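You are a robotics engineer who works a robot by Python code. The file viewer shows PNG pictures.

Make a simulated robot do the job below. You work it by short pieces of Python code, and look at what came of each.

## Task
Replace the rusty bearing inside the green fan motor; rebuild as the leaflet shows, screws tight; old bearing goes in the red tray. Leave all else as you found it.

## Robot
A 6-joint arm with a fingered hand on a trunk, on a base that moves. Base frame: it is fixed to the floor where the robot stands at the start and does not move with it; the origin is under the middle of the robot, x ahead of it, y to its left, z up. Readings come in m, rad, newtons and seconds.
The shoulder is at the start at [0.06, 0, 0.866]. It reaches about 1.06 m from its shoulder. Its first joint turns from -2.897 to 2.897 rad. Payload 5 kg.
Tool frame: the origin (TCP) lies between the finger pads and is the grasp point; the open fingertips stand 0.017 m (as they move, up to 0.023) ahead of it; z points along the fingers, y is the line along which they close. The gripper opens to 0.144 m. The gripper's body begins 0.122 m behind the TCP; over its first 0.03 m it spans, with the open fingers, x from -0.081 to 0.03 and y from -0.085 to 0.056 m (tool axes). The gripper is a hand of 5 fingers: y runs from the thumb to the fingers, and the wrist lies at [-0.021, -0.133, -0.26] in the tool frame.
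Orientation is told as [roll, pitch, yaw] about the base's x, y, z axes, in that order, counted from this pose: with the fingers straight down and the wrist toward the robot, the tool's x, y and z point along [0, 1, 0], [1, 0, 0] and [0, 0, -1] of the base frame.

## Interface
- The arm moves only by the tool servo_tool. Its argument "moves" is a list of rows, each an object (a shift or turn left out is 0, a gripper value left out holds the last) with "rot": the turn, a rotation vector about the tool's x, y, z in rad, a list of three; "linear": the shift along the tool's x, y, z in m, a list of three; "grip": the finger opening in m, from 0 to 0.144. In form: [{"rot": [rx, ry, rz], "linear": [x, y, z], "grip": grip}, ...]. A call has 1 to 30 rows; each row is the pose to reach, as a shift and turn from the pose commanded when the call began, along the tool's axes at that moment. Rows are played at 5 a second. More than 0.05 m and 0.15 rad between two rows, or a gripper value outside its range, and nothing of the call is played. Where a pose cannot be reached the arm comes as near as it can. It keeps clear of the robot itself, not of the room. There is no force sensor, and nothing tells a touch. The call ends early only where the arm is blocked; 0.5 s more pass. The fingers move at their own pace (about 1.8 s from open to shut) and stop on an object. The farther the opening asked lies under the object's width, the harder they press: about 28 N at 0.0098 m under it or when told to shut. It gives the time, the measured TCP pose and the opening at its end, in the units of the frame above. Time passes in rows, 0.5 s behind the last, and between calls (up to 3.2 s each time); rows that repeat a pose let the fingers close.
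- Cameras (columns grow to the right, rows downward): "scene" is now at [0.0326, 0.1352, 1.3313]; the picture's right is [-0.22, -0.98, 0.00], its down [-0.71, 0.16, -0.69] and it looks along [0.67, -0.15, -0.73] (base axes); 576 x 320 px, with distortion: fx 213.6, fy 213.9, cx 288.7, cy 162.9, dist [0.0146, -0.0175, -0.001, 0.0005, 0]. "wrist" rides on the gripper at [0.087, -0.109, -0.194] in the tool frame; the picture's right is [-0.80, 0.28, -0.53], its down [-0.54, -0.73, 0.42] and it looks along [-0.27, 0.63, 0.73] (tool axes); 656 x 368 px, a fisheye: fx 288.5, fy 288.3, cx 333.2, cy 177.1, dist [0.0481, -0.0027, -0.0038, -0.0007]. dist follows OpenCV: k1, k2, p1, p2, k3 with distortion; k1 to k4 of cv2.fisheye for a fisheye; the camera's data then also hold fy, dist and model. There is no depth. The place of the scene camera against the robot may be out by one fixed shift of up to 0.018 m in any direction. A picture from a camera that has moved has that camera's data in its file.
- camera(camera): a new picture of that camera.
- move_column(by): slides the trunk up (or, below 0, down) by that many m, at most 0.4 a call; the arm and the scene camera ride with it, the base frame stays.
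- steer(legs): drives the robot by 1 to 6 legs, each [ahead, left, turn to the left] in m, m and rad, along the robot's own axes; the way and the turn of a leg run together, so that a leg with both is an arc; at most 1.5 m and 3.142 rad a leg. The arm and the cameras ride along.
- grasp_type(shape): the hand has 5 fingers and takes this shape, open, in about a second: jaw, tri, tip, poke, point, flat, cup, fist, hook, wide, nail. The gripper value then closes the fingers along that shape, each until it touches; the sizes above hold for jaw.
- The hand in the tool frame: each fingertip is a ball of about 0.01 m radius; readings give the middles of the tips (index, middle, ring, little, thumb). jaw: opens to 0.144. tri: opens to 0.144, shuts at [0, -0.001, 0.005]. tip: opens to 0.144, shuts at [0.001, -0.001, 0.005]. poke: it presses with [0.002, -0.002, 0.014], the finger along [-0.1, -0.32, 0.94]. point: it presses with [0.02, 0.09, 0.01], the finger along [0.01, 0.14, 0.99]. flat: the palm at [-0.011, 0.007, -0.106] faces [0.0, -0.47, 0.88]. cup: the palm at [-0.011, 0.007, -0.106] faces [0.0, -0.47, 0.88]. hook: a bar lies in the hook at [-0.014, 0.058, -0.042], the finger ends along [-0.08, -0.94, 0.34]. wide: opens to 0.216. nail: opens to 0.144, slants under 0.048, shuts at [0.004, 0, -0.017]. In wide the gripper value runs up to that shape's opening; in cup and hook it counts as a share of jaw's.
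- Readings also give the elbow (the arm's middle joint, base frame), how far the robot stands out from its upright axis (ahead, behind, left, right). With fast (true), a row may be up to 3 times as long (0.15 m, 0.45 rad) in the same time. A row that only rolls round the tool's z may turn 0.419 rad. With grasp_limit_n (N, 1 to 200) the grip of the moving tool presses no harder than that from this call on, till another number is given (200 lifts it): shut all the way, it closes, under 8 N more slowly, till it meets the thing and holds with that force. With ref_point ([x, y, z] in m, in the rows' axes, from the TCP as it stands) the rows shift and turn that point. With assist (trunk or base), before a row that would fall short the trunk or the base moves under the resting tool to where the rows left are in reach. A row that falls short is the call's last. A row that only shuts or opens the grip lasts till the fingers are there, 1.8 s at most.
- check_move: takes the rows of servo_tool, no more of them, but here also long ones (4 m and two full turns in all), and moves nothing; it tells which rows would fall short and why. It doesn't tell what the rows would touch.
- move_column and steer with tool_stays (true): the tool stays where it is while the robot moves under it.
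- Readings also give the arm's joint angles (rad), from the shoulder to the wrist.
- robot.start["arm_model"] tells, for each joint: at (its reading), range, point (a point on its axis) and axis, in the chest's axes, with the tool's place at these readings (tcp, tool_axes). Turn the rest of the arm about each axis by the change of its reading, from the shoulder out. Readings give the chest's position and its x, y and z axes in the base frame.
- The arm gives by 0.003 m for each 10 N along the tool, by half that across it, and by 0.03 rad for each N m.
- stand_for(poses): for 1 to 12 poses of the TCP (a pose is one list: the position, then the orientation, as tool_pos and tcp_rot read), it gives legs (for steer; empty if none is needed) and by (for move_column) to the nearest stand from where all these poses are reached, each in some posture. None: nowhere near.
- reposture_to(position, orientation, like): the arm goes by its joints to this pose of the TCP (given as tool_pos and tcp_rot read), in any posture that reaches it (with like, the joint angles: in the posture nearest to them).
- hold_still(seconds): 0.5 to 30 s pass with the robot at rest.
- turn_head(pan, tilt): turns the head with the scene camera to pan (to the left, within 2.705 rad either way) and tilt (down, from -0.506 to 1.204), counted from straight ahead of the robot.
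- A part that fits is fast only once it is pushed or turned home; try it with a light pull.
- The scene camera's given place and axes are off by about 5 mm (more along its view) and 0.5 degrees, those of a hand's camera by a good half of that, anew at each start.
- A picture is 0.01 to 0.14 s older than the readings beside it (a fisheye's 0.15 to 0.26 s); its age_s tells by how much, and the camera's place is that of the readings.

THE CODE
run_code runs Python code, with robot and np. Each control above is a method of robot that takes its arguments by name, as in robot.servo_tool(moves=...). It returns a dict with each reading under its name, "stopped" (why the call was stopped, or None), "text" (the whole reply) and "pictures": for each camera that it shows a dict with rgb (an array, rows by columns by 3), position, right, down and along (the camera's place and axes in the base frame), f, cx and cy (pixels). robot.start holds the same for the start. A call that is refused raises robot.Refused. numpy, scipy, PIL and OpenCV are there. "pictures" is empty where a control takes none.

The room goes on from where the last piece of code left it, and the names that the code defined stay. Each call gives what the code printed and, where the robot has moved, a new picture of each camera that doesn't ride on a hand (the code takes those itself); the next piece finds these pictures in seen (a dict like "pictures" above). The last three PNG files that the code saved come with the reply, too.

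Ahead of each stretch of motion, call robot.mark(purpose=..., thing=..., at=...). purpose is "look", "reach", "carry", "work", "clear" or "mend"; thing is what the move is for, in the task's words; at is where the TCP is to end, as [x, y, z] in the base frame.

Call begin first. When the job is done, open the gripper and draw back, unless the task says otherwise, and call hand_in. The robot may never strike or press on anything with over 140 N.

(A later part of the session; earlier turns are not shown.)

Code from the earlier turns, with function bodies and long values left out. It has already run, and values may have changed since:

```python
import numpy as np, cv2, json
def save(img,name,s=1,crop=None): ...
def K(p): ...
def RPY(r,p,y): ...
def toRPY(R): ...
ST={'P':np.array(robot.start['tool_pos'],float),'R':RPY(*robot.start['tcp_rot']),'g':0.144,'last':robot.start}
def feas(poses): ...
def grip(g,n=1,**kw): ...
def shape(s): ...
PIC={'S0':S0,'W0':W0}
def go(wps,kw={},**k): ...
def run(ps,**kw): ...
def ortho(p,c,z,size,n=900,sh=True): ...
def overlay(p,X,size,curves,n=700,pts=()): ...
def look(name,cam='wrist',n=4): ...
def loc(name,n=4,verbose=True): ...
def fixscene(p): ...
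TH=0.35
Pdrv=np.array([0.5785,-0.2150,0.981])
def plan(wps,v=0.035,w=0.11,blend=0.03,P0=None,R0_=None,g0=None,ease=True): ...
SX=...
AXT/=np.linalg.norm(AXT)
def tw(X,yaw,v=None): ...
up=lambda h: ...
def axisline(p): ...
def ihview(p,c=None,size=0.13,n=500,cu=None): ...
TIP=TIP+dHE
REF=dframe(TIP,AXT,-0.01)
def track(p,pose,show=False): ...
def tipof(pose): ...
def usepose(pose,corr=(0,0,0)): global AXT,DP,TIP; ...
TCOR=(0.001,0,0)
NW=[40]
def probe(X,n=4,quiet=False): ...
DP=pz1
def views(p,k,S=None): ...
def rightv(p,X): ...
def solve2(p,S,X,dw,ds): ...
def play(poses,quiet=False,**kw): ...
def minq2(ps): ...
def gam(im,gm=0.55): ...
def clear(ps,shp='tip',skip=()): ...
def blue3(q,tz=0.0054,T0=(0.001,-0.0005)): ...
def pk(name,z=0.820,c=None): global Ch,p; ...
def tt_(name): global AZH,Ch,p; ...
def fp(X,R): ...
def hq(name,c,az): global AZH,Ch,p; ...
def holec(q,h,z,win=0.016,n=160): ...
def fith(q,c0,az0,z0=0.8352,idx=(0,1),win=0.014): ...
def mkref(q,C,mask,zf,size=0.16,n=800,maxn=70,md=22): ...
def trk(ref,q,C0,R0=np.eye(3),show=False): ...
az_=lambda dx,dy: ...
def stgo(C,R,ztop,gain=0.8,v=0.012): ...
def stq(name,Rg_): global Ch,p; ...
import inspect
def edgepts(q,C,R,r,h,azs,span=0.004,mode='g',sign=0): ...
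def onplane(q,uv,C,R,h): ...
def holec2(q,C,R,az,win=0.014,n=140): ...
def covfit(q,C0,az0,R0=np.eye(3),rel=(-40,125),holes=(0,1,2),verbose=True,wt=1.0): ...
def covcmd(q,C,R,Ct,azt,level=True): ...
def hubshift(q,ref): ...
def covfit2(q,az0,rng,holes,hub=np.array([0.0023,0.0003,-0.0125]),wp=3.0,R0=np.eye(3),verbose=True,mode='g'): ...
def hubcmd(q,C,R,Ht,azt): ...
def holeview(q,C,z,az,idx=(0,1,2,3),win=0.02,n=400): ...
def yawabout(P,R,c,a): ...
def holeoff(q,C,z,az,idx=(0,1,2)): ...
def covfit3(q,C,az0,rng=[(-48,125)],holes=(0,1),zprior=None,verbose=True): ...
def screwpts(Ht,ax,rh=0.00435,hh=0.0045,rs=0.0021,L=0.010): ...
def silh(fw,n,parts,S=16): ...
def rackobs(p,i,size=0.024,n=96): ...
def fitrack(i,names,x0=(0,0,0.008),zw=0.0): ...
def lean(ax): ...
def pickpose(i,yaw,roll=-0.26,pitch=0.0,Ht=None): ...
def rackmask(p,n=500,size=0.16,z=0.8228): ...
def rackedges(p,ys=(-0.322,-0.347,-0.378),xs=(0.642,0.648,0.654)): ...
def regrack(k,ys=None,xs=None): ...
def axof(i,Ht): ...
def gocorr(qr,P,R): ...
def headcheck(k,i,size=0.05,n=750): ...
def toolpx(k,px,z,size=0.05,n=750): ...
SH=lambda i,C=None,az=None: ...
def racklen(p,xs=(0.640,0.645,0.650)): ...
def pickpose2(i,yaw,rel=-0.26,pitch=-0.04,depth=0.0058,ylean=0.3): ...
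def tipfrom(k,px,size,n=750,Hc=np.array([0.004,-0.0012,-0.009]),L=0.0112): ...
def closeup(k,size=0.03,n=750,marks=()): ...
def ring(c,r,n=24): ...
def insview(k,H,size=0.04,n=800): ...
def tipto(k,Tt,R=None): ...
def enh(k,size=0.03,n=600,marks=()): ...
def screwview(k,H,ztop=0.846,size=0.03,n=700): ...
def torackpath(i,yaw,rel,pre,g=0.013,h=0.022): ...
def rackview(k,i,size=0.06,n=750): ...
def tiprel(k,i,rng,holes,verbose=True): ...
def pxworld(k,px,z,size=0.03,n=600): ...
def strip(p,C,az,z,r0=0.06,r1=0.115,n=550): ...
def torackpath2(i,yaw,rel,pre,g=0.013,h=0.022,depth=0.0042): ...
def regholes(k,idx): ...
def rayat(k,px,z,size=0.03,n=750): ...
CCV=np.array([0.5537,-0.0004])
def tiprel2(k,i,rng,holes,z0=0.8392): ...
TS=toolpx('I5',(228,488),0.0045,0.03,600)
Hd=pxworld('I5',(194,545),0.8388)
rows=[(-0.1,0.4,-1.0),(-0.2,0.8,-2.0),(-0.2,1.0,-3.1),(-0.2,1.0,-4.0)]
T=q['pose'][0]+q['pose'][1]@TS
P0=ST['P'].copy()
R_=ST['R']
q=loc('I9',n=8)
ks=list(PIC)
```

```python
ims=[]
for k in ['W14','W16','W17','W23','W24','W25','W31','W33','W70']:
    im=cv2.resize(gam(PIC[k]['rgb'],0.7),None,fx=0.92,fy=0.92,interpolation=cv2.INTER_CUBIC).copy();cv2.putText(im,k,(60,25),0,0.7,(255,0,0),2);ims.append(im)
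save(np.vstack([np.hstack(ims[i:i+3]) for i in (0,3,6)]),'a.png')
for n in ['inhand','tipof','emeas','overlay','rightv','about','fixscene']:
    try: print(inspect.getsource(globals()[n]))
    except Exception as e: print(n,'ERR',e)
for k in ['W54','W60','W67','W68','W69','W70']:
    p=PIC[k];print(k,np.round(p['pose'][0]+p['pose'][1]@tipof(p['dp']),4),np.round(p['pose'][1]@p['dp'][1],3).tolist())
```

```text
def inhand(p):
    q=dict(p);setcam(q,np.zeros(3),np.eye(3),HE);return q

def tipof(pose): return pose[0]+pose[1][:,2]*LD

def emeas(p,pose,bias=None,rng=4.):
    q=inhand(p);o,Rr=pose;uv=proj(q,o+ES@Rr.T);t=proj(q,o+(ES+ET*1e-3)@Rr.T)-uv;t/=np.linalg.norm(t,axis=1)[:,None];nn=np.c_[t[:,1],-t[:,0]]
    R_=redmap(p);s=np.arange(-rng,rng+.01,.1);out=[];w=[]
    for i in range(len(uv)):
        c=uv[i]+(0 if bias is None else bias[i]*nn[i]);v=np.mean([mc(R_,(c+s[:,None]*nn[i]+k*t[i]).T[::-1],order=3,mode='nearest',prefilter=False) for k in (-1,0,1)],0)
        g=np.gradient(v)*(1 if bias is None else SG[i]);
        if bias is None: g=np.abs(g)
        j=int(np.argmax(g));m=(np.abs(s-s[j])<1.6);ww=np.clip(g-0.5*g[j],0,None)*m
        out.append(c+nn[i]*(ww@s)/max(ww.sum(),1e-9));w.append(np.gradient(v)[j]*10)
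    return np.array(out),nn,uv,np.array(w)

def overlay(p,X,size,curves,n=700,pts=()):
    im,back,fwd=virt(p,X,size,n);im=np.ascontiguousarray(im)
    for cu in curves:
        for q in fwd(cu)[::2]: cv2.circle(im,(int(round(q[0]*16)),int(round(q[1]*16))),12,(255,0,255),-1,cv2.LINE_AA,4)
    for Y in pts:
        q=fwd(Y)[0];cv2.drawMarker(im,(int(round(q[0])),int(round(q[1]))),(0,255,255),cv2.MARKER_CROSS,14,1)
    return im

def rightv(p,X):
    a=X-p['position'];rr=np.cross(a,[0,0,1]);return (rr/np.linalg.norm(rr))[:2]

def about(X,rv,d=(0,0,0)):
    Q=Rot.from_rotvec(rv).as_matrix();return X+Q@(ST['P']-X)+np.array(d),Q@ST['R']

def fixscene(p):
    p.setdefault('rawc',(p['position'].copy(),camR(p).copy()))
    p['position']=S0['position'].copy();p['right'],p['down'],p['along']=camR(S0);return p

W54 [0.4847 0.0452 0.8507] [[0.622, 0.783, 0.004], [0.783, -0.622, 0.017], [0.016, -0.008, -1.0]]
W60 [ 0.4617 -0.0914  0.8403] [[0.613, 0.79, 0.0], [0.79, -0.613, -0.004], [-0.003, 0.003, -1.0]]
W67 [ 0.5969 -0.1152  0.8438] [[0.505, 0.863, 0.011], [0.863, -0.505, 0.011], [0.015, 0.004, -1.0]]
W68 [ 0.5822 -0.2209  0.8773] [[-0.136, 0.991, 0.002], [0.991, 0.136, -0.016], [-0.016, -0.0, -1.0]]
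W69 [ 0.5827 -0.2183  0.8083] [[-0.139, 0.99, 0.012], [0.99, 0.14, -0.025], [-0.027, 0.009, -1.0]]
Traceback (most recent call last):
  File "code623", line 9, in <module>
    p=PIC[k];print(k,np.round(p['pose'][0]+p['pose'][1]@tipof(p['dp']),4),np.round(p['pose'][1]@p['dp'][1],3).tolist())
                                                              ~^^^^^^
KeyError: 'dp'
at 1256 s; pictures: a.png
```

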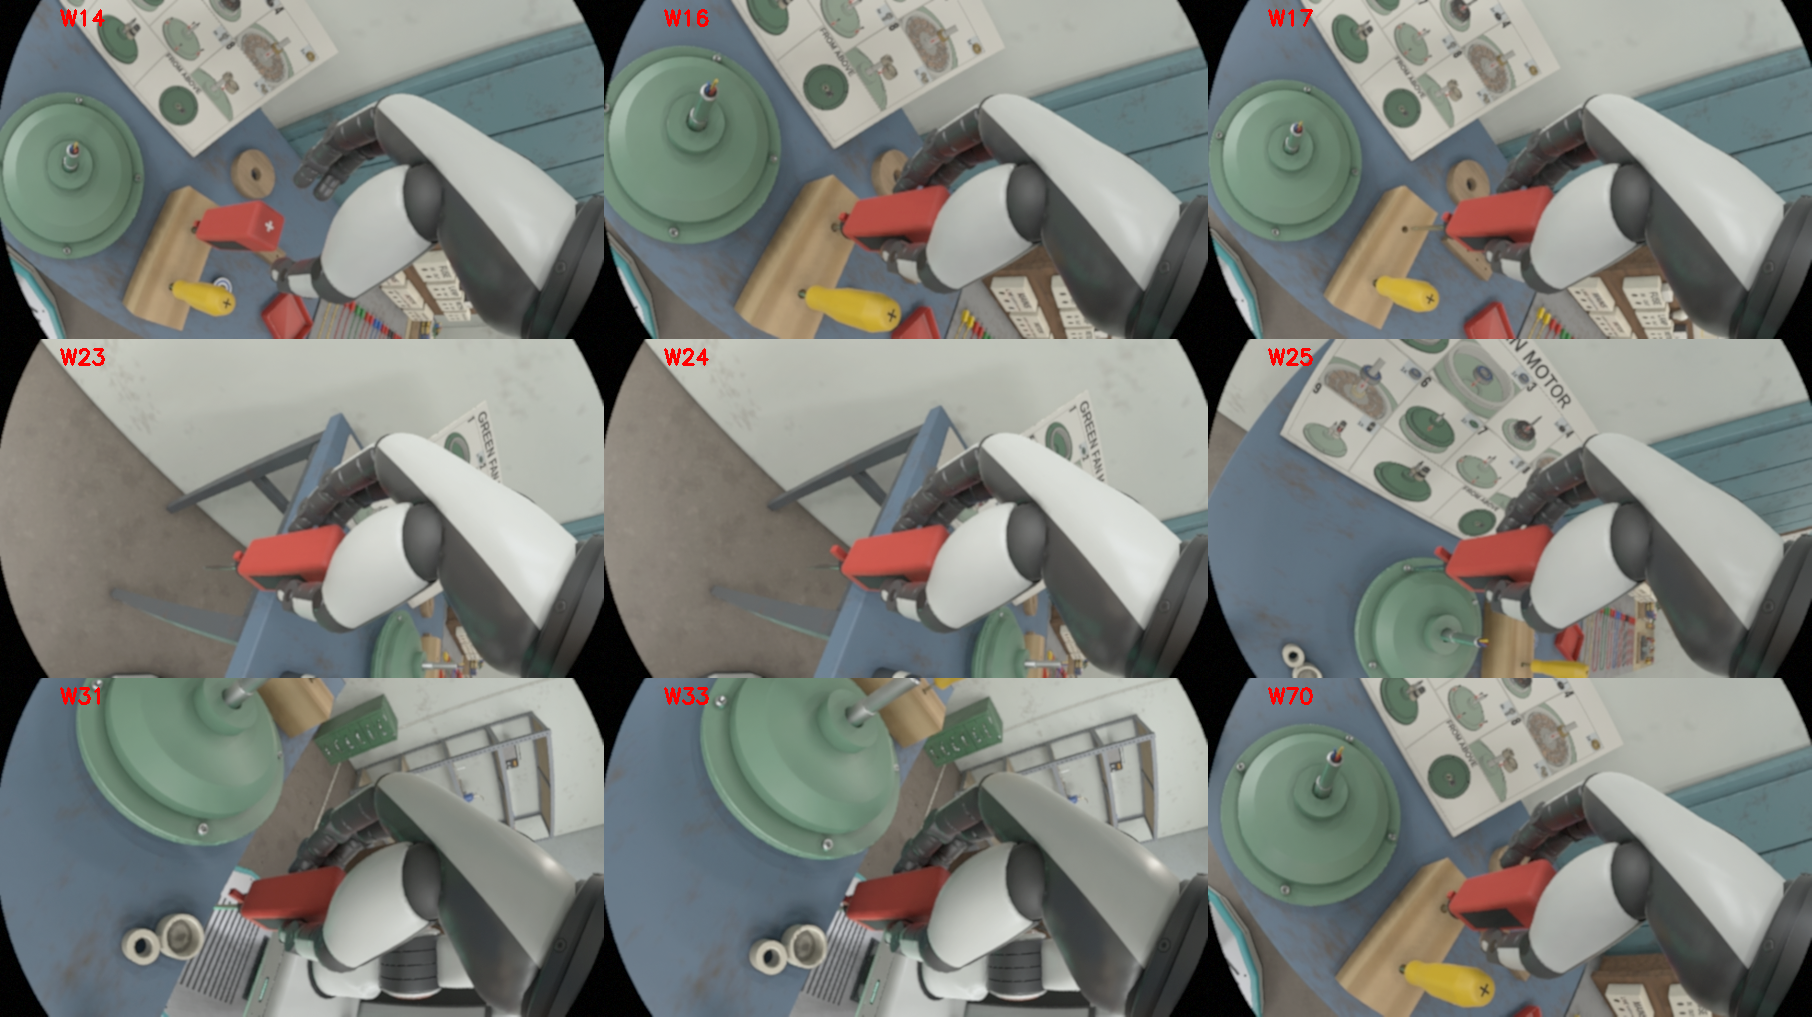

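```python
Rg=RPY(-0.35,0,0.135);Phv=np.array([0.579,-0.216,1.075])
wps=[((0.625,0.07,0.98),RPY(-0.25,0.03,-0.6),None,0.038),((0.615,-0.06,1.075),RPY(-0.3,0,-0.25)),(Phv,Rg)]
ps=plan(wps,v=0.04,w=0.12,blend=0.04);print(len(ps),feas(ps)[:3],minq2(ps));clear(ps,skip=('dome','flange'))
robot.mark(purpose='reach',thing='red screwdriver',at=[float(v) for v in Pdrv])
r=run(ps);r=shape('tri');ST['last']=r;ST['g']=0.144
q=loc('DR1',n=8);save(gam(q['rgb'],0.7),'a.png',2)
ims=[]
for k in ['W14','DR1']:
    im,b=ortho(PIC[k],[0.5808,-0.2158],1.026,0.1,700);im=gam(im,0.7).copy();cv2.drawMarker(im,(350,350),(0,255,255),cv2.MARKER_CROSS,20,1);ims.append(im)
save(np.hstack(ims),'b.png')
```

```text
14 (np.float64(6.585836826017318e-06), np.float64(0.09725800027890018), np.float64(0.22947387743506553)) -0.0787160720602064
red 34 mm@11 [0, -17, 4]; leaf 35 mm@0 [-21, -133, -260]
t 1258.9 pos [0.5781, -0.215, 1.0746] rot [-0.349, 0.001, 0.126] w 0.0136 | err mm [-0.9  1.  -0.4] mrad [ 1.  1. -9.] stopped None
t 1259.8 pos [0.578, -0.2148, 1.0748] rot [-0.346, 0.001, 0.138] w 0.135 | err mm [-1.   1.2 -0.2] mrad [4. 2. 3.] stopped None
[[0.0114, 0.0791, 0.0056], [-0.0132, 0.0788, 0.005], [-0.0349, -0.0105, -0.0796], [-0.051, -0.0115, -0.0881], [-0.0002, -0.0812, 0.003]]
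DR1 53 pose [ 0.578  -0.2156  1.0754] [-0.3477 -0.0002  0.1378] vs cmd [-1.   0.4  0.4] [2.3 0.1 2.8]
at 1260 s; pictures: scene, a.png, b.png
```

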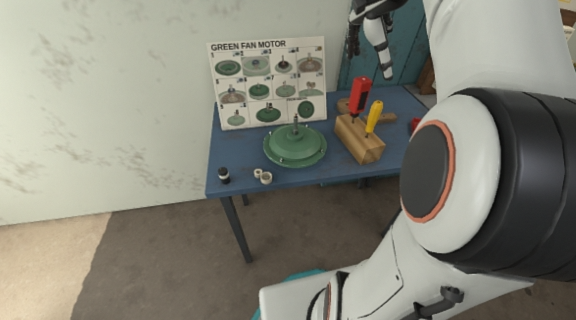

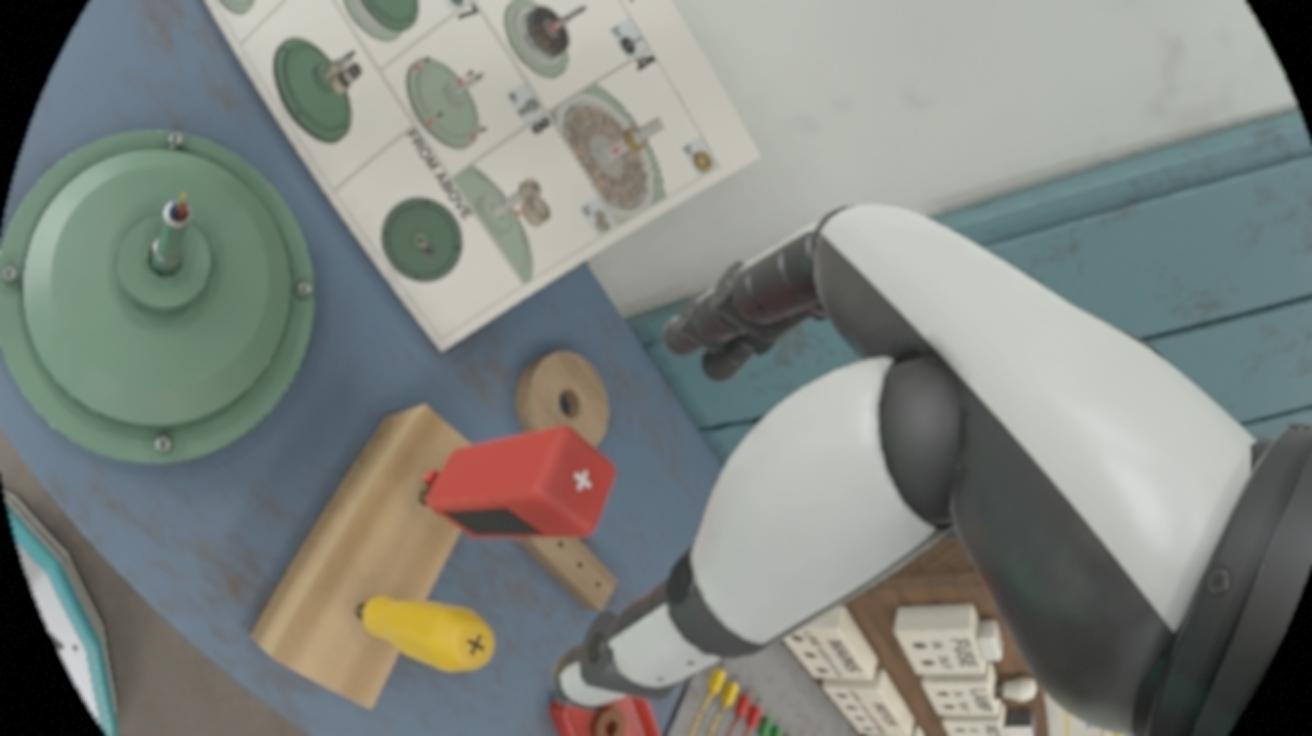

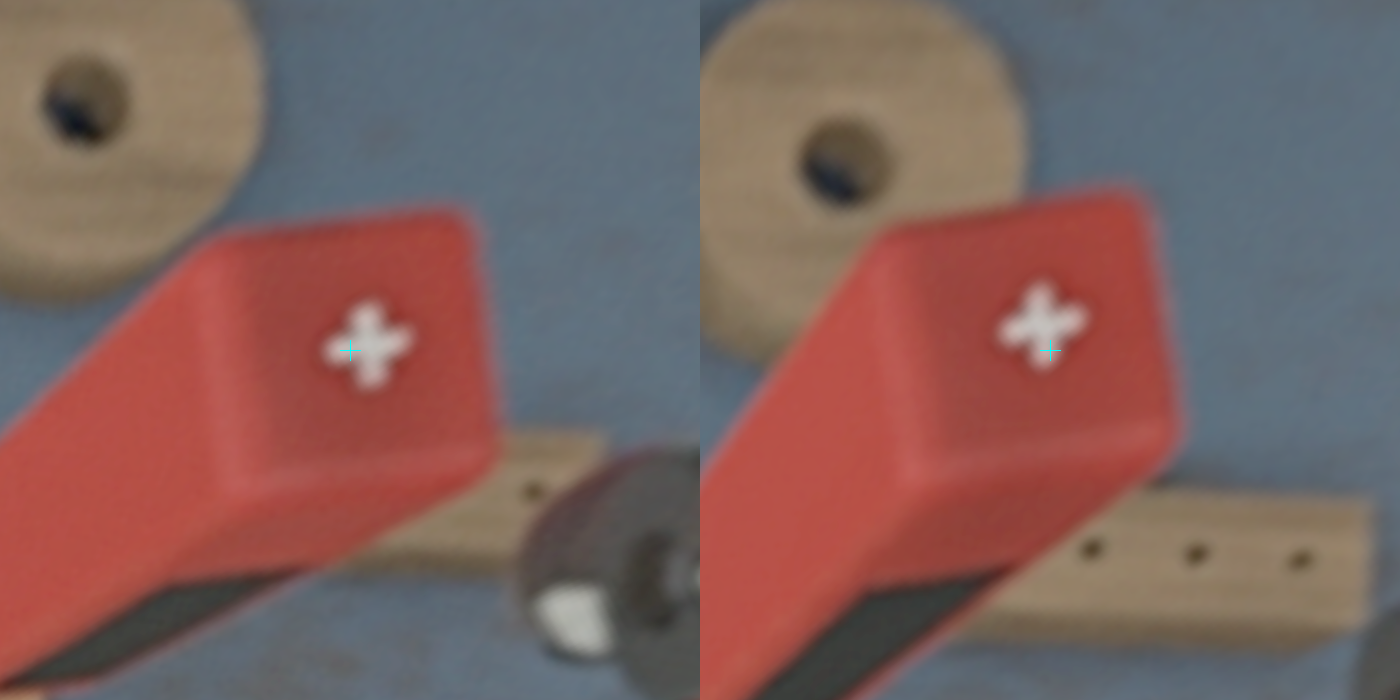

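```python
Rg=RPY(-0.355,0.005,0.17);Pg=np.array([0.5785+0.0018,-0.215+0.0024,0.981])
r=go([(Pg+up(0.05),Rg,0.085,0.012),(Pg,Rg,0.056,0.02)],blend=0.01,kw=dict(grasp_limit_n=200))
q=loc('DR2');print(np.round(q['tips']*1000,1).tolist());print(np.round(PIC['W15']['tips']*1000,1).tolist())
save(np.hstack([gam(PIC['W15']['rgb'],0.7)[120:368,150:450],gam(q['rgb'],0.7)[120:368,150:450]]),'a.png',3)
```

```text
t 1262.8 pos [0.5798, -0.2133, 0.9816] rot [-0.355, 0.009, 0.164] w 0.0549 | err mm [-0.5 -0.7  0.6] mrad [-1.  4. -6.] stopped None
DR2 42 pose [ 0.5796 -0.2133  0.9814] [-0.3529  0.007   0.1649] vs cmd [-0.7 -0.7  0.4] [ 1.7  2.3 -5.1]
[[12.3, 37.8, 5.7], [-13.3, 38.3, 6.3], [-34.9, -9.5, -78.5], [-51.0, -11.5, -88.1], [-0.2, -38.8, 3.9]]
[[11.4, 38.2, 6.3], [-13.4, 37.7, 5.5], [-34.7, -9.8, -79.0], [-52.1, -10.5, -88.2], [-0.1, -39.2, 4.0]]
at 1263 s; pictures: scene, a.png
```

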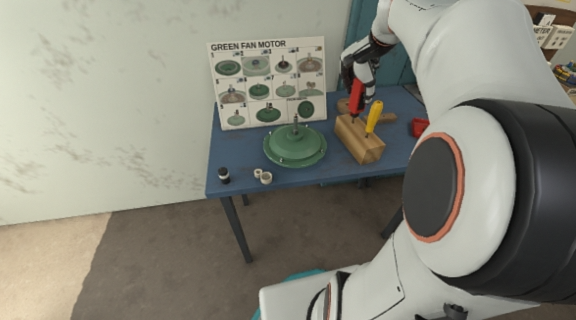

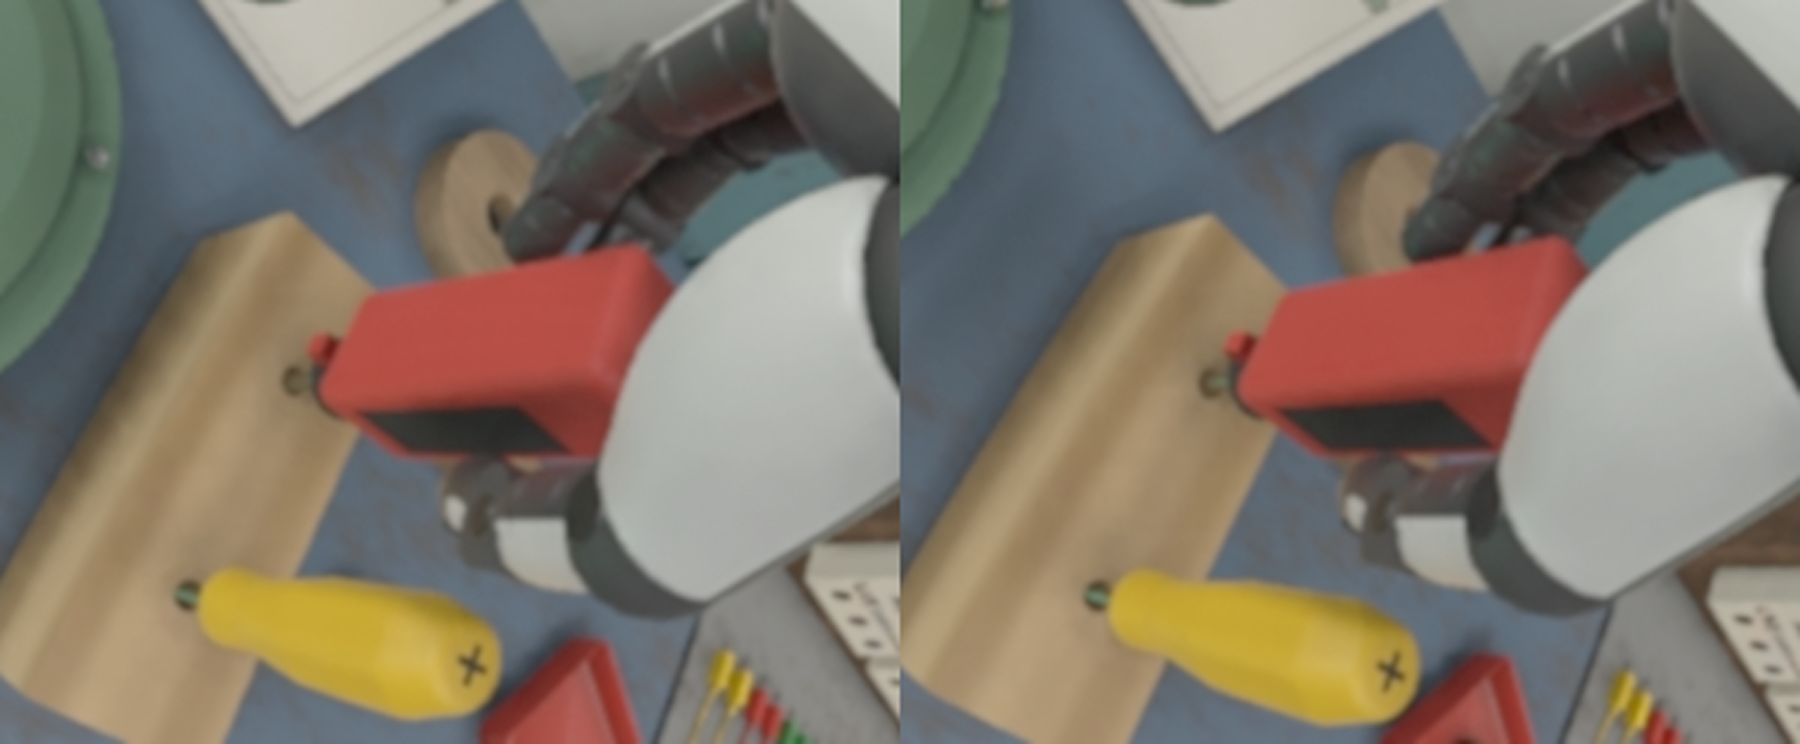

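```python
r=grip(0.02,3)
robot.mark(purpose='carry',thing='red screwdriver (to set its direction switch)',at=[0.5698,0.3174,0.8652])
P0=ST['P'].copy()
r=go([(P0+[-0.0008,-0.0012,0.088],None,None,0.022)])
DP=REF;p,off=probe(np.array([0.5808,-0.2158,0.8718]),n=8);print(np.round(p['tips'][[0,1,4]]*1000,1).tolist(),np.round(TIP,4),np.round(AXT,3))
save(np.hstack([ihview(p,n=700),ihview(p,c=TIP,size=0.04,n=700)]),'a.png')
```

```text
t 1264.4 pos [0.5798, -0.2135, 0.9815] rot [-0.353, 0.009, 0.164] w 0.036 | err mm [-0.5 -0.9  0.5] mrad [ 1.  4. -6.] stopped None
t 1266.1 pos [0.5786, -0.214, 1.0677] rot [-0.353, 0.009, 0.164] w 0.0357 | err mm [-0.9 -0.2 -1.3] mrad [ 1.  4. -6.] stopped None
W70 patches 52 tip off [-0.2 -3.5 18.4] give [-0.4 -0.9 -2.5] seat in hand [-13. -28.  33.] tilt [  5. -22.] yaw 0.1653 0.97
[[11.8, 27.9, 4.5], [-13.3, 28.0, 4.7], [-0.2, -28.9, 4.0]] [0.0565 0.0025 0.1671] [0.325 0.011 0.946]
at 1266 s; pictures: scene, a.png
```

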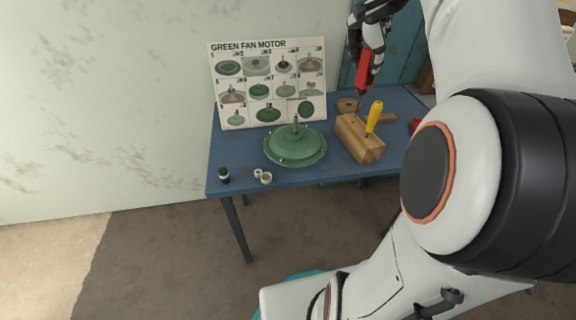

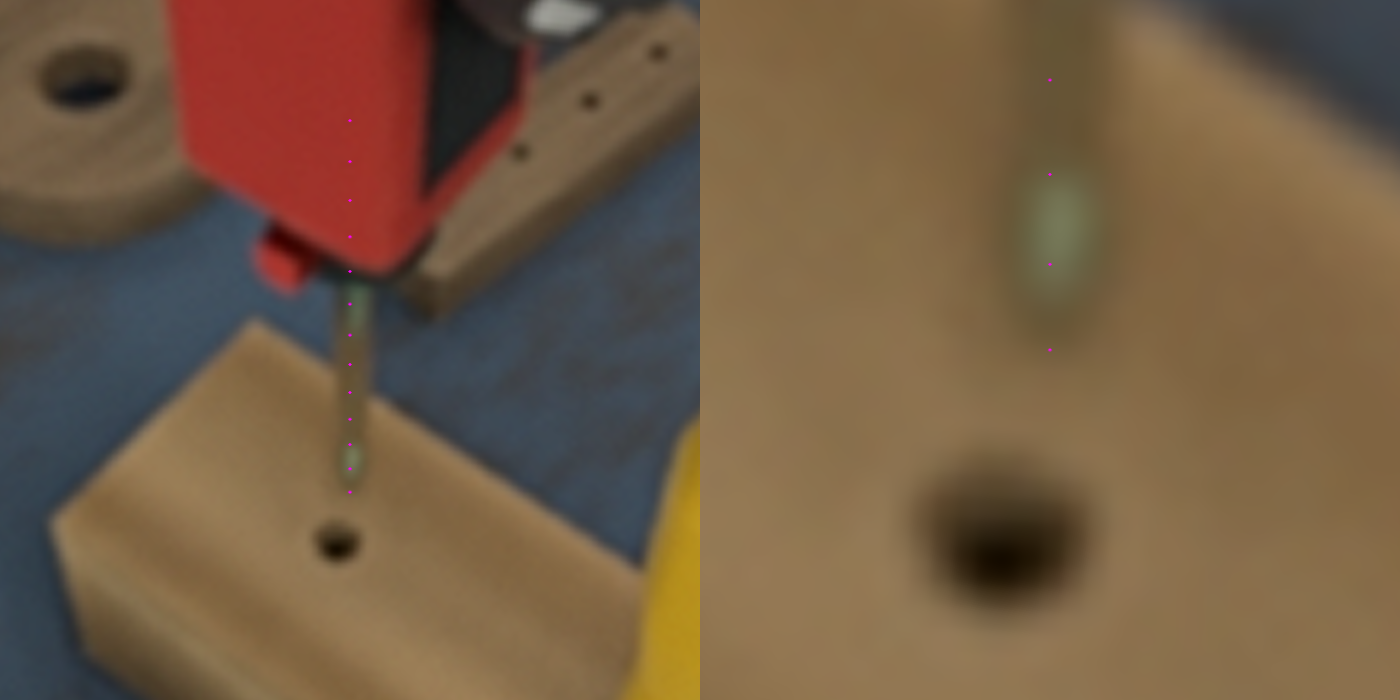

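```python
NW[0]=200
wps=[tw([0.628,-0.10,0.897],0.1),tw([0.625,0.10,0.897],0.0),tw([0.578,0.30,0.885],-0.06),tw([0.57,0.348,0.83],-0.06),tw([0.57,0.336,0.689],-0.06,0.03)]
ps=plan(wps,v=0.04,w=0.1,blend=0.035);print(len(ps),feas(ps)[:3],minq2(ps))
for P,R,g in ps[::2]: print(np.round(P+R@TIP,3))
```

```text
22 (np.float64(8.782004295181239e-06), np.float64(0.07418782009784138), np.float64(0.13904016214899373)) -0.07039443534201904
[ 0.59  -0.196  0.894]
[ 0.619 -0.121  0.896]
[ 0.627 -0.043  0.897]
[0.626 0.036 0.897]
[0.621 0.115 0.896]
[0.603 0.192 0.892]
[0.585 0.268 0.887]
[0.573 0.329 0.851]
[0.57  0.345 0.791]
[0.57  0.34  0.732]
[0.57  0.336 0.691]
at 1266 s; pictures: none, as the robot has not moved
```

```python
r=run(ps);p,off=probe(np.array([0.57,0.336,0.689]),n=6)
save(np.hstack([gam(PIC['W23']['rgb'],0.7)[150:330,180:400],gam(p['rgb'],0.7)[150:330,180:400]]),'a.png',4)
q=PIC['W23'];pz,e=track(q,REF);print('old tip',np.round(q['pose'][0]+q['pose'][1]@tipof(pz),4),'new',np.round(p['pose'][0]+p['pose'][1]@tipof(DP),4))
q=PIC['W24'];pz,e=track(q,REF);print('old pushed tip',np.round(q['pose'][0]+q['pose'][1]@tipof(pz),4),'nose',np.round(q['pose'][0]+q['pose'][1]@(tipof(pz)-pz[1][:,2]*0.095),4),'new nose',np.round(p['pose'][0]+p['pose'][1]@(tipof(DP)-DP[1][:,2]*0.095),4))
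```

```text
t 1271.4 pos [0.5695, 0.3362, 0.8637] rot [-0.326, 0.011, -0.058] w 0.0353 | err mm [-0.1 -0.7 -1.7] mrad [5. 1. 2.] stopped None
W201 patches 0 tip off [ 0.2  0.6 -2.3] give [ 0.7 -0.2 -2.6] seat in hand [-12. -30.  39.] tilt [-1.  2.] yaw -0.0576 0.8
old tip [0.5731 0.3336 0.6878] new [0.5702 0.3356 0.6867]
old pushed tip [0.5731 0.3163 0.6879] nose [0.5722 0.3168 0.7829] new nose [0.5702 0.3354 0.7817]
at 1271 s; pictures: scene, a.png
```

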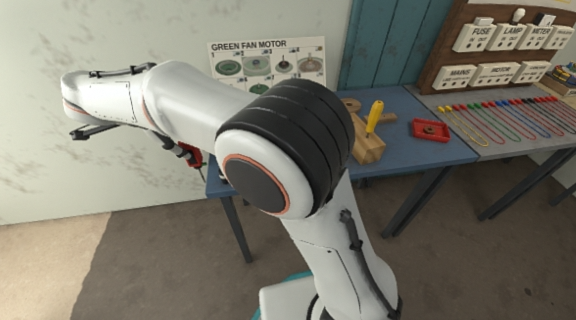

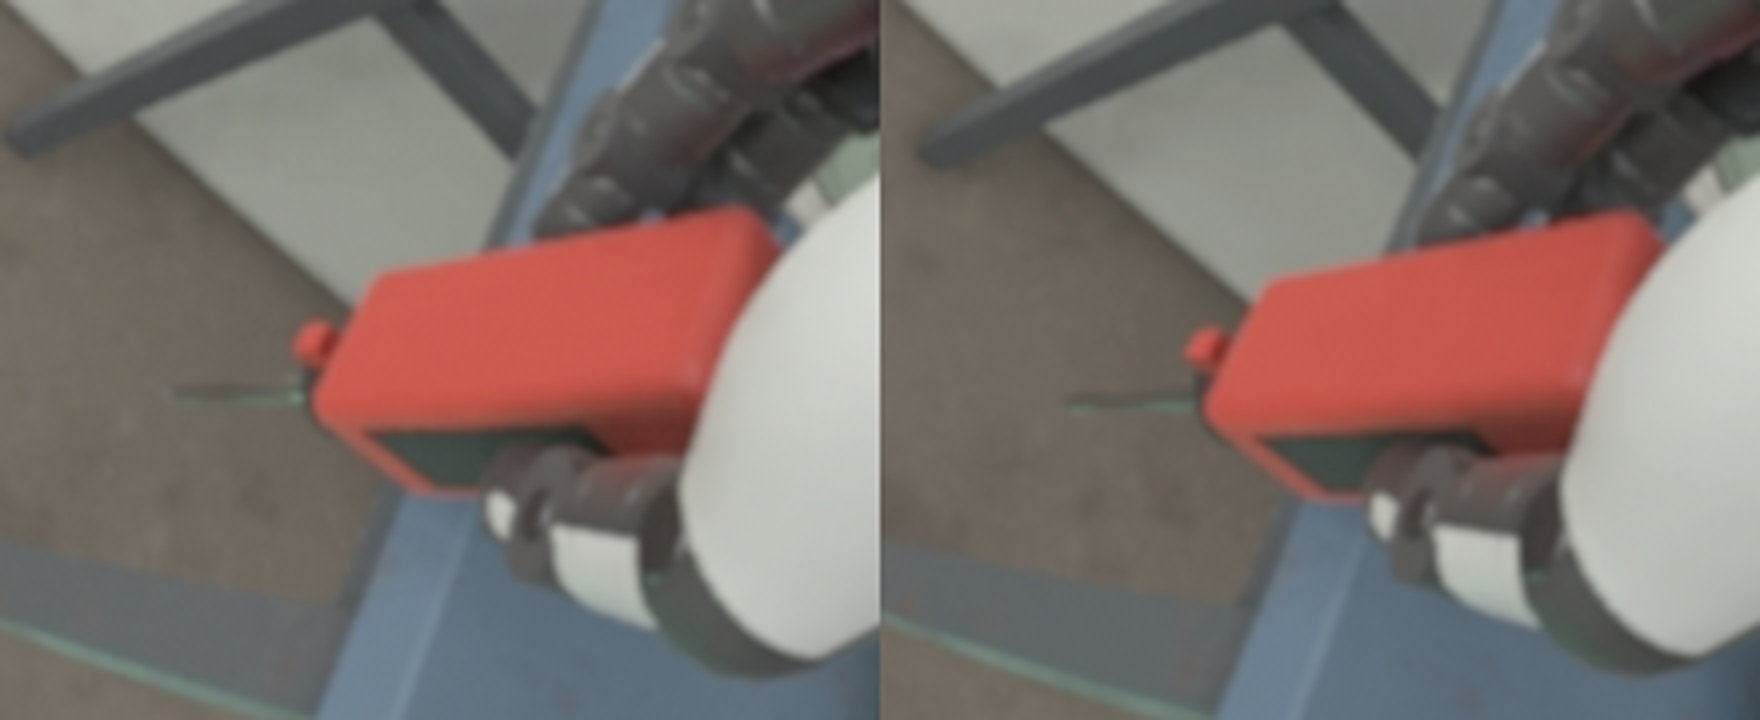

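```python
P1=ST['P']+np.array([-0.0008,-0.0188,0.001])
robot.mark(purpose='work',thing='direction switch of the red screwdriver',at=[float(v) for v in P1])
r=go([(P1,None,None,0.004)]);p,off=probe(np.array([0.57,0.317,0.689]),n=6)
save(np.hstack([gam(PIC['W24']['rgb'],0.7)[150:330,180:400],gam(p['rgb'],0.7)[150:330,180:400]]),'a.png',4)
```

```text
t 1272.9 pos [0.5678, 0.3188, 0.8651] rot [-0.328, 0.013, -0.064] w 0.0352 | err mm [-1.   0.7 -1.3] mrad [ 3.  4. -4.] stopped None
W202 patches 0 tip off [-3.3  0.9 -0.8] give [-1.  0. -2.] seat in hand [ -7. -28.  27.] tilt [-7.  3.] yaw -0.0647 0.87
at 1273 s; pictures: scene, a.png
```

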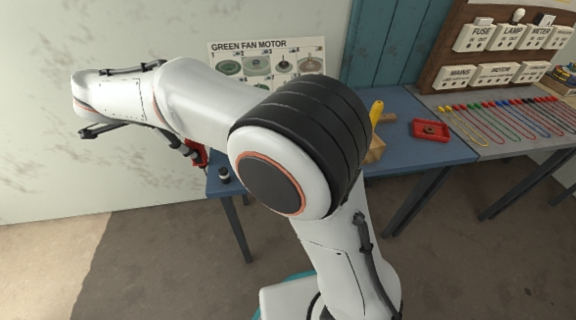

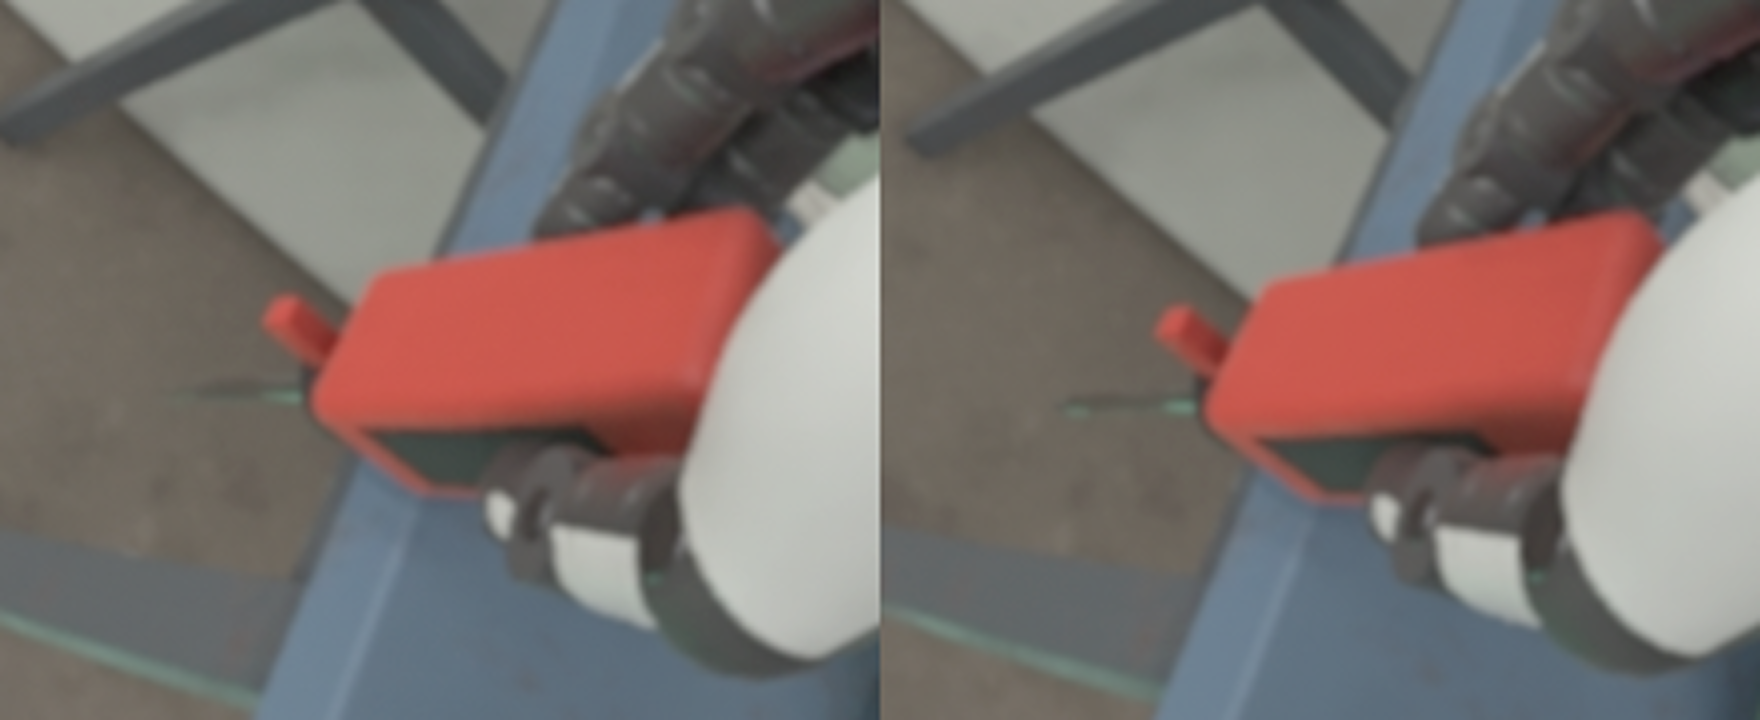

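```python
HN={'D':0,'A':1,'B':2,'C':3}
sets={'D':['I9','DR1','DR2','W70'],'A':['G10','G4b','F15','DR1'],'B':['G10','DR1','DR2','W70'],'C':['F15','DR1','DR2','W70']}
rows=[]
for k,names in sets.items():
    X=SH(HN[k],CCV,np.radians(49.9));ims=[]
    for n in names:
        im,b=ortho(PIC[n],X[:2],0.848,0.024,360);im=gam(im,0.7).copy();cv2.drawMarker(im,(180,180),(0,255,255),cv2.MARKER_CROSS,14,1);cv2.circle(im,(180,180),65,(255,0,0),1);cv2.putText(im,k+' '+n,(5,20),0,0.6,(255,255,0),1);ims.append(im)
        d=np.r_[X[:2],0.848]-PIC[n]['position'];print(k,n,np.round(d[:2]/-d[2],2),end='; ')
    print();rows.append(np.hstack(ims))
save(np.vstack(rows),'a.png')
```

```text
D I9 [-0.03 -0.84]; D DR1 [0.43 0.42]; D DR2 [0.58 0.55]; D W70 [0.45 0.43]; 
A G10 [-0.02 -0.08]; A G4b [-0.01 -0.09]; A F15 [0.  0.6]; A DR1 [0.07 0.38]; 
B G10 [ 0.04 -0.78]; B DR1 [0.1  0.02]; B DR2 [0.14 0.03]; B W70 [0.11 0.03]; 
C F15 [ 0.76 -0.03]; C DR1 [0.46 0.05]; C DR2 [0.62 0.07]; C W70 [0.48 0.06];
at 1273 s; pictures: a.png
```

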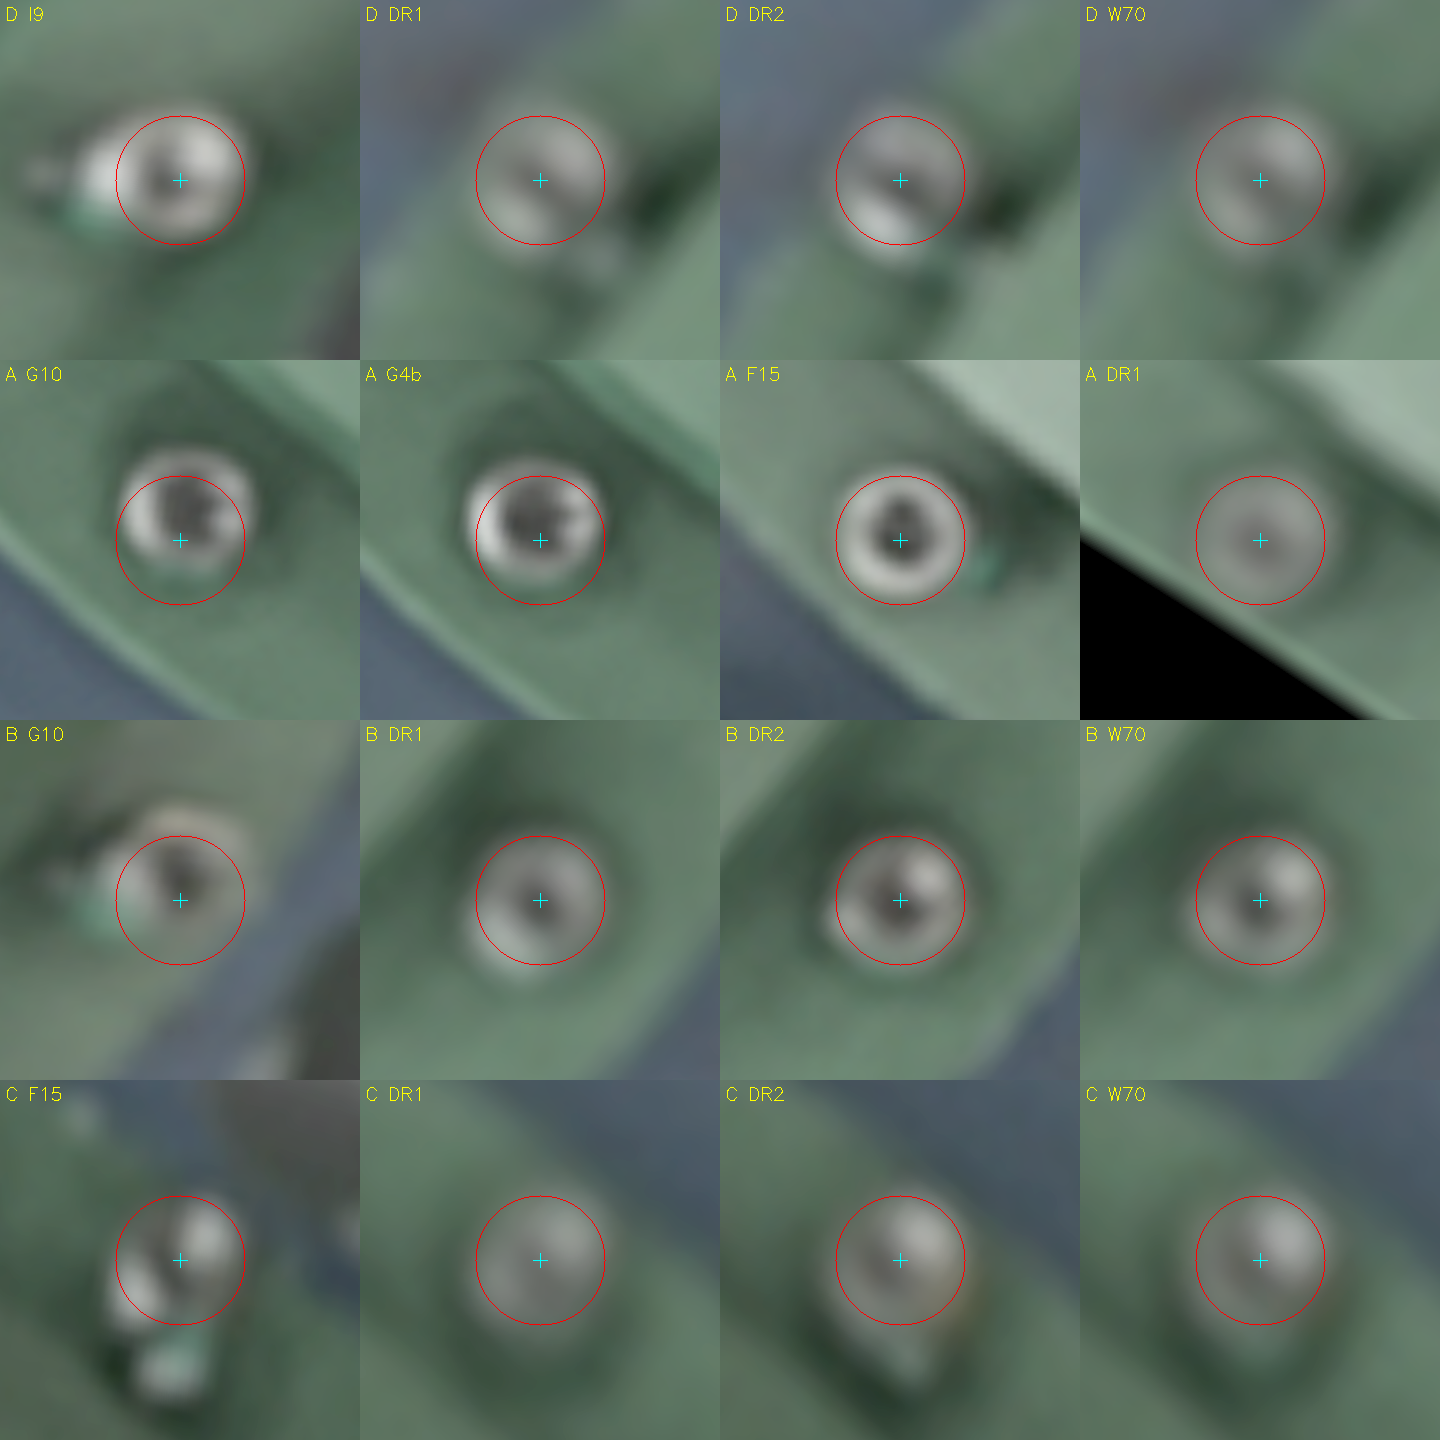

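```python
off_={'D':(0.0002,0),'A':(0.0004,0),'B':(-0.0003,0.0002),'C':(-0.0002,0)}
for k in HN: SX[k]=np.r_[SH(HN[k],CCV,np.radians(49.9))[:2]+off_[k],0.848]
print({k:np.round(SX[k],4) for k in HN})
usepose(PIC['W201']['dp'],TCOR)
X=SX['D']
wps=[tw([0.569,0.340,0.70],-0.06,0.02),tw([0.57,0.345,0.83],-0.06),tw([0.58,0.29,0.888],-0.1),tw([X[0],X[1]+0.01,0.885],-0.3),tw(X+up(0.006),-0.3,0.016)]
ps=plan(wps,v=0.04,w=0.1,blend=0.025);print(len(ps),feas(ps)[:3],minq2(ps))
print([np.round(P+R@TIP,3).tolist() for P,R,g in ps])
robot.mark(purpose='carry',thing='red screwdriver (to the far-left screw)',at=[float(v) for v in wps[-1][0]])
r=run(ps);p,off=probe(X,n=12);S=fixscene(look('sD1','scene',12));views(p,'D',S)
```

```text
{'D': array([0.6164, 0.0738, 0.848 ]), 'A': array([0.4799, 0.0621, 0.848 ]), 'B': array([ 0.4909, -0.0744,  0.848 ]), 'C': array([ 0.6277, -0.0629,  0.848 ])}
16 (np.float64(8.786039029938295e-06), np.float64(0.07345707624669473), np.float64(0.10646451281853397)) 0.10747221664400623
[[0.569, 0.328, 0.695], [0.569, 0.341, 0.714], [0.569, 0.342, 0.753], [0.57, 0.344, 0.792], [0.571, 0.34, 0.829], [0.575, 0.318, 0.859], [0.58, 0.289, 0.883], [0.587, 0.253, 0.887], [0.593, 0.214, 0.887], [0.6, 0.176, 0.886], [0.607, 0.137, 0.886], [0.614, 0.099, 0.885], [0.616, 0.083, 0.877], [0.616, 0.076, 0.861], [0.616, 0.074, 0.855], [0.616, 0.074, 0.854]]
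t 1276.3 pos [0.6151, 0.0732, 1.0298] rot [-0.336, 0.01, -0.296] w 0.0349 | err mm [-1.2 -1.1 -0.3] mrad [-7.  4.  4.] stopped None
W203 patches 34 tip off [-2.7  0.6  6.8] give [-1.4 -0.2  1.7] seat in hand [  2. -17.  15.] tilt [-9. 11.] yaw -0.2961 0.63
at 1276 s; pictures: scene, a.png
```

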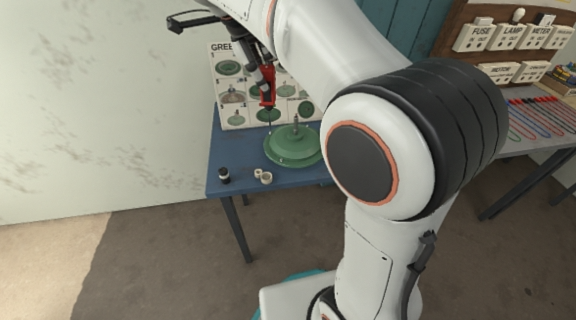

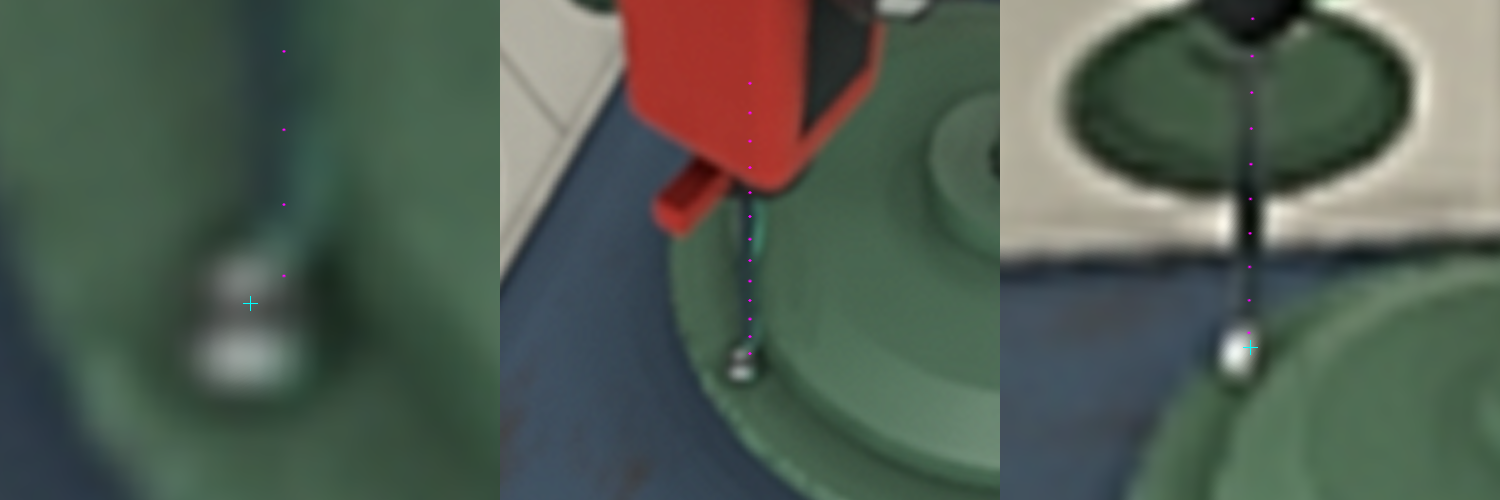

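```python
print(rightv(p,X),rightv(S,X),solve2(p,S,X,2.9,1.5))
S=fixscene(look('sD1','scene',32))
a=overlay(S,X+up(.012),0.05,[axisline(p)],700,[X]);b=overlay(p,X+up(.012),0.05,[axisline(p)],700,[X]);save(gam(np.hstack([b,a]),0.7),'a.png')
```

```text
[-0.9452 -0.3265] [-0.1103 -0.9939] [-0.0026 -0.0012]
at 1276 s; pictures: a.png
```

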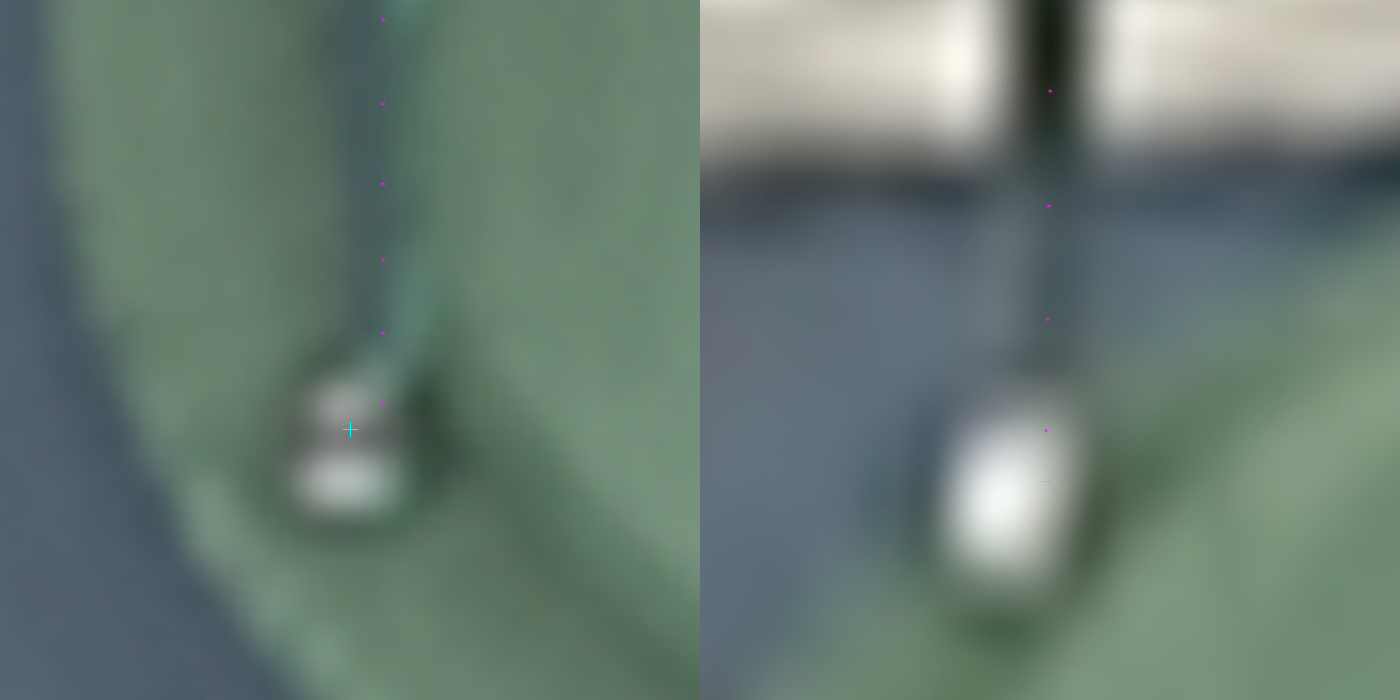

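```python
ks=list(PIC);sub=ks[ks.index('W17'):ks.index('W71')];print(sub)
```

```text
['W17', 'S17', 'W18', 'S18', 'W19', 'S19', 'W20', 'W21', 'W22', 'S22', 'W23', 'S23', 'W24', 'S24', 'W25', 'S25', 'W26', 'W27', 'W28', 'W29', 'S29', 'W30', 'W31', 'S31', 'W32', 'S32', 'W33', 'S33', 'W34', 'S34', 'W35', 'S35', 'W36', 'S36', 'W41', 'W42', 'W43', 'W44', 'W45', 'W46', 'W47', 'W48', 'W49', 'Sx', 'W50', 'W51', 'W52', 'W53', 'W54', 'W55', 'W56', 'W57', 'W58', 'W59', 'W60', 'W61', 'W62', 'W63', 'W64', 'W65', 'W66', 'W67', 'W68', 'W69', 'W70']
at 1276 s; pictures: none, as the robot has not moved
```

```python
Xo=np.array([0.6206,0.0224,0.8435]);ims=[]
for sk,wk in [('S34','W34'),('S35','W35'),('S36','W36'),('Sx',None)]:
    s_=fixscene(PIC[sk]);cur=[]
    if wk:
        w=PIC[wk];pz,e=track(w,w.get('dp',REF));t=tipof(pz)+pz[1]@np.array(TCOR);cur=[np.array([w['pose'][0]+w['pose'][1]@(t-pz[1][:,2]*u) for u in np.linspace(0,0.1,21)])];print(wk,np.round((cur[0][0]-Xo)*1000,1))
    ims.append(gam(overlay(s_,Xo+up(.012),0.05,cur,450,[Xo]),0.7))
ims2=[]
for k in 'ABCD':
    ims2.append(gam(overlay(S,SX[k]+up(.012),0.05,[],450,[SX[k]]),0.7))
save(np.vstack([np.hstack(ims),np.hstack(ims2)]),'a.png')
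```

```text
W34 [ 1.  -9.3 15.6]
W35 [1.5 0.5 4. ]
W36 [-1.8  1.  -0.8]
at 1276 s; pictures: a.png
```

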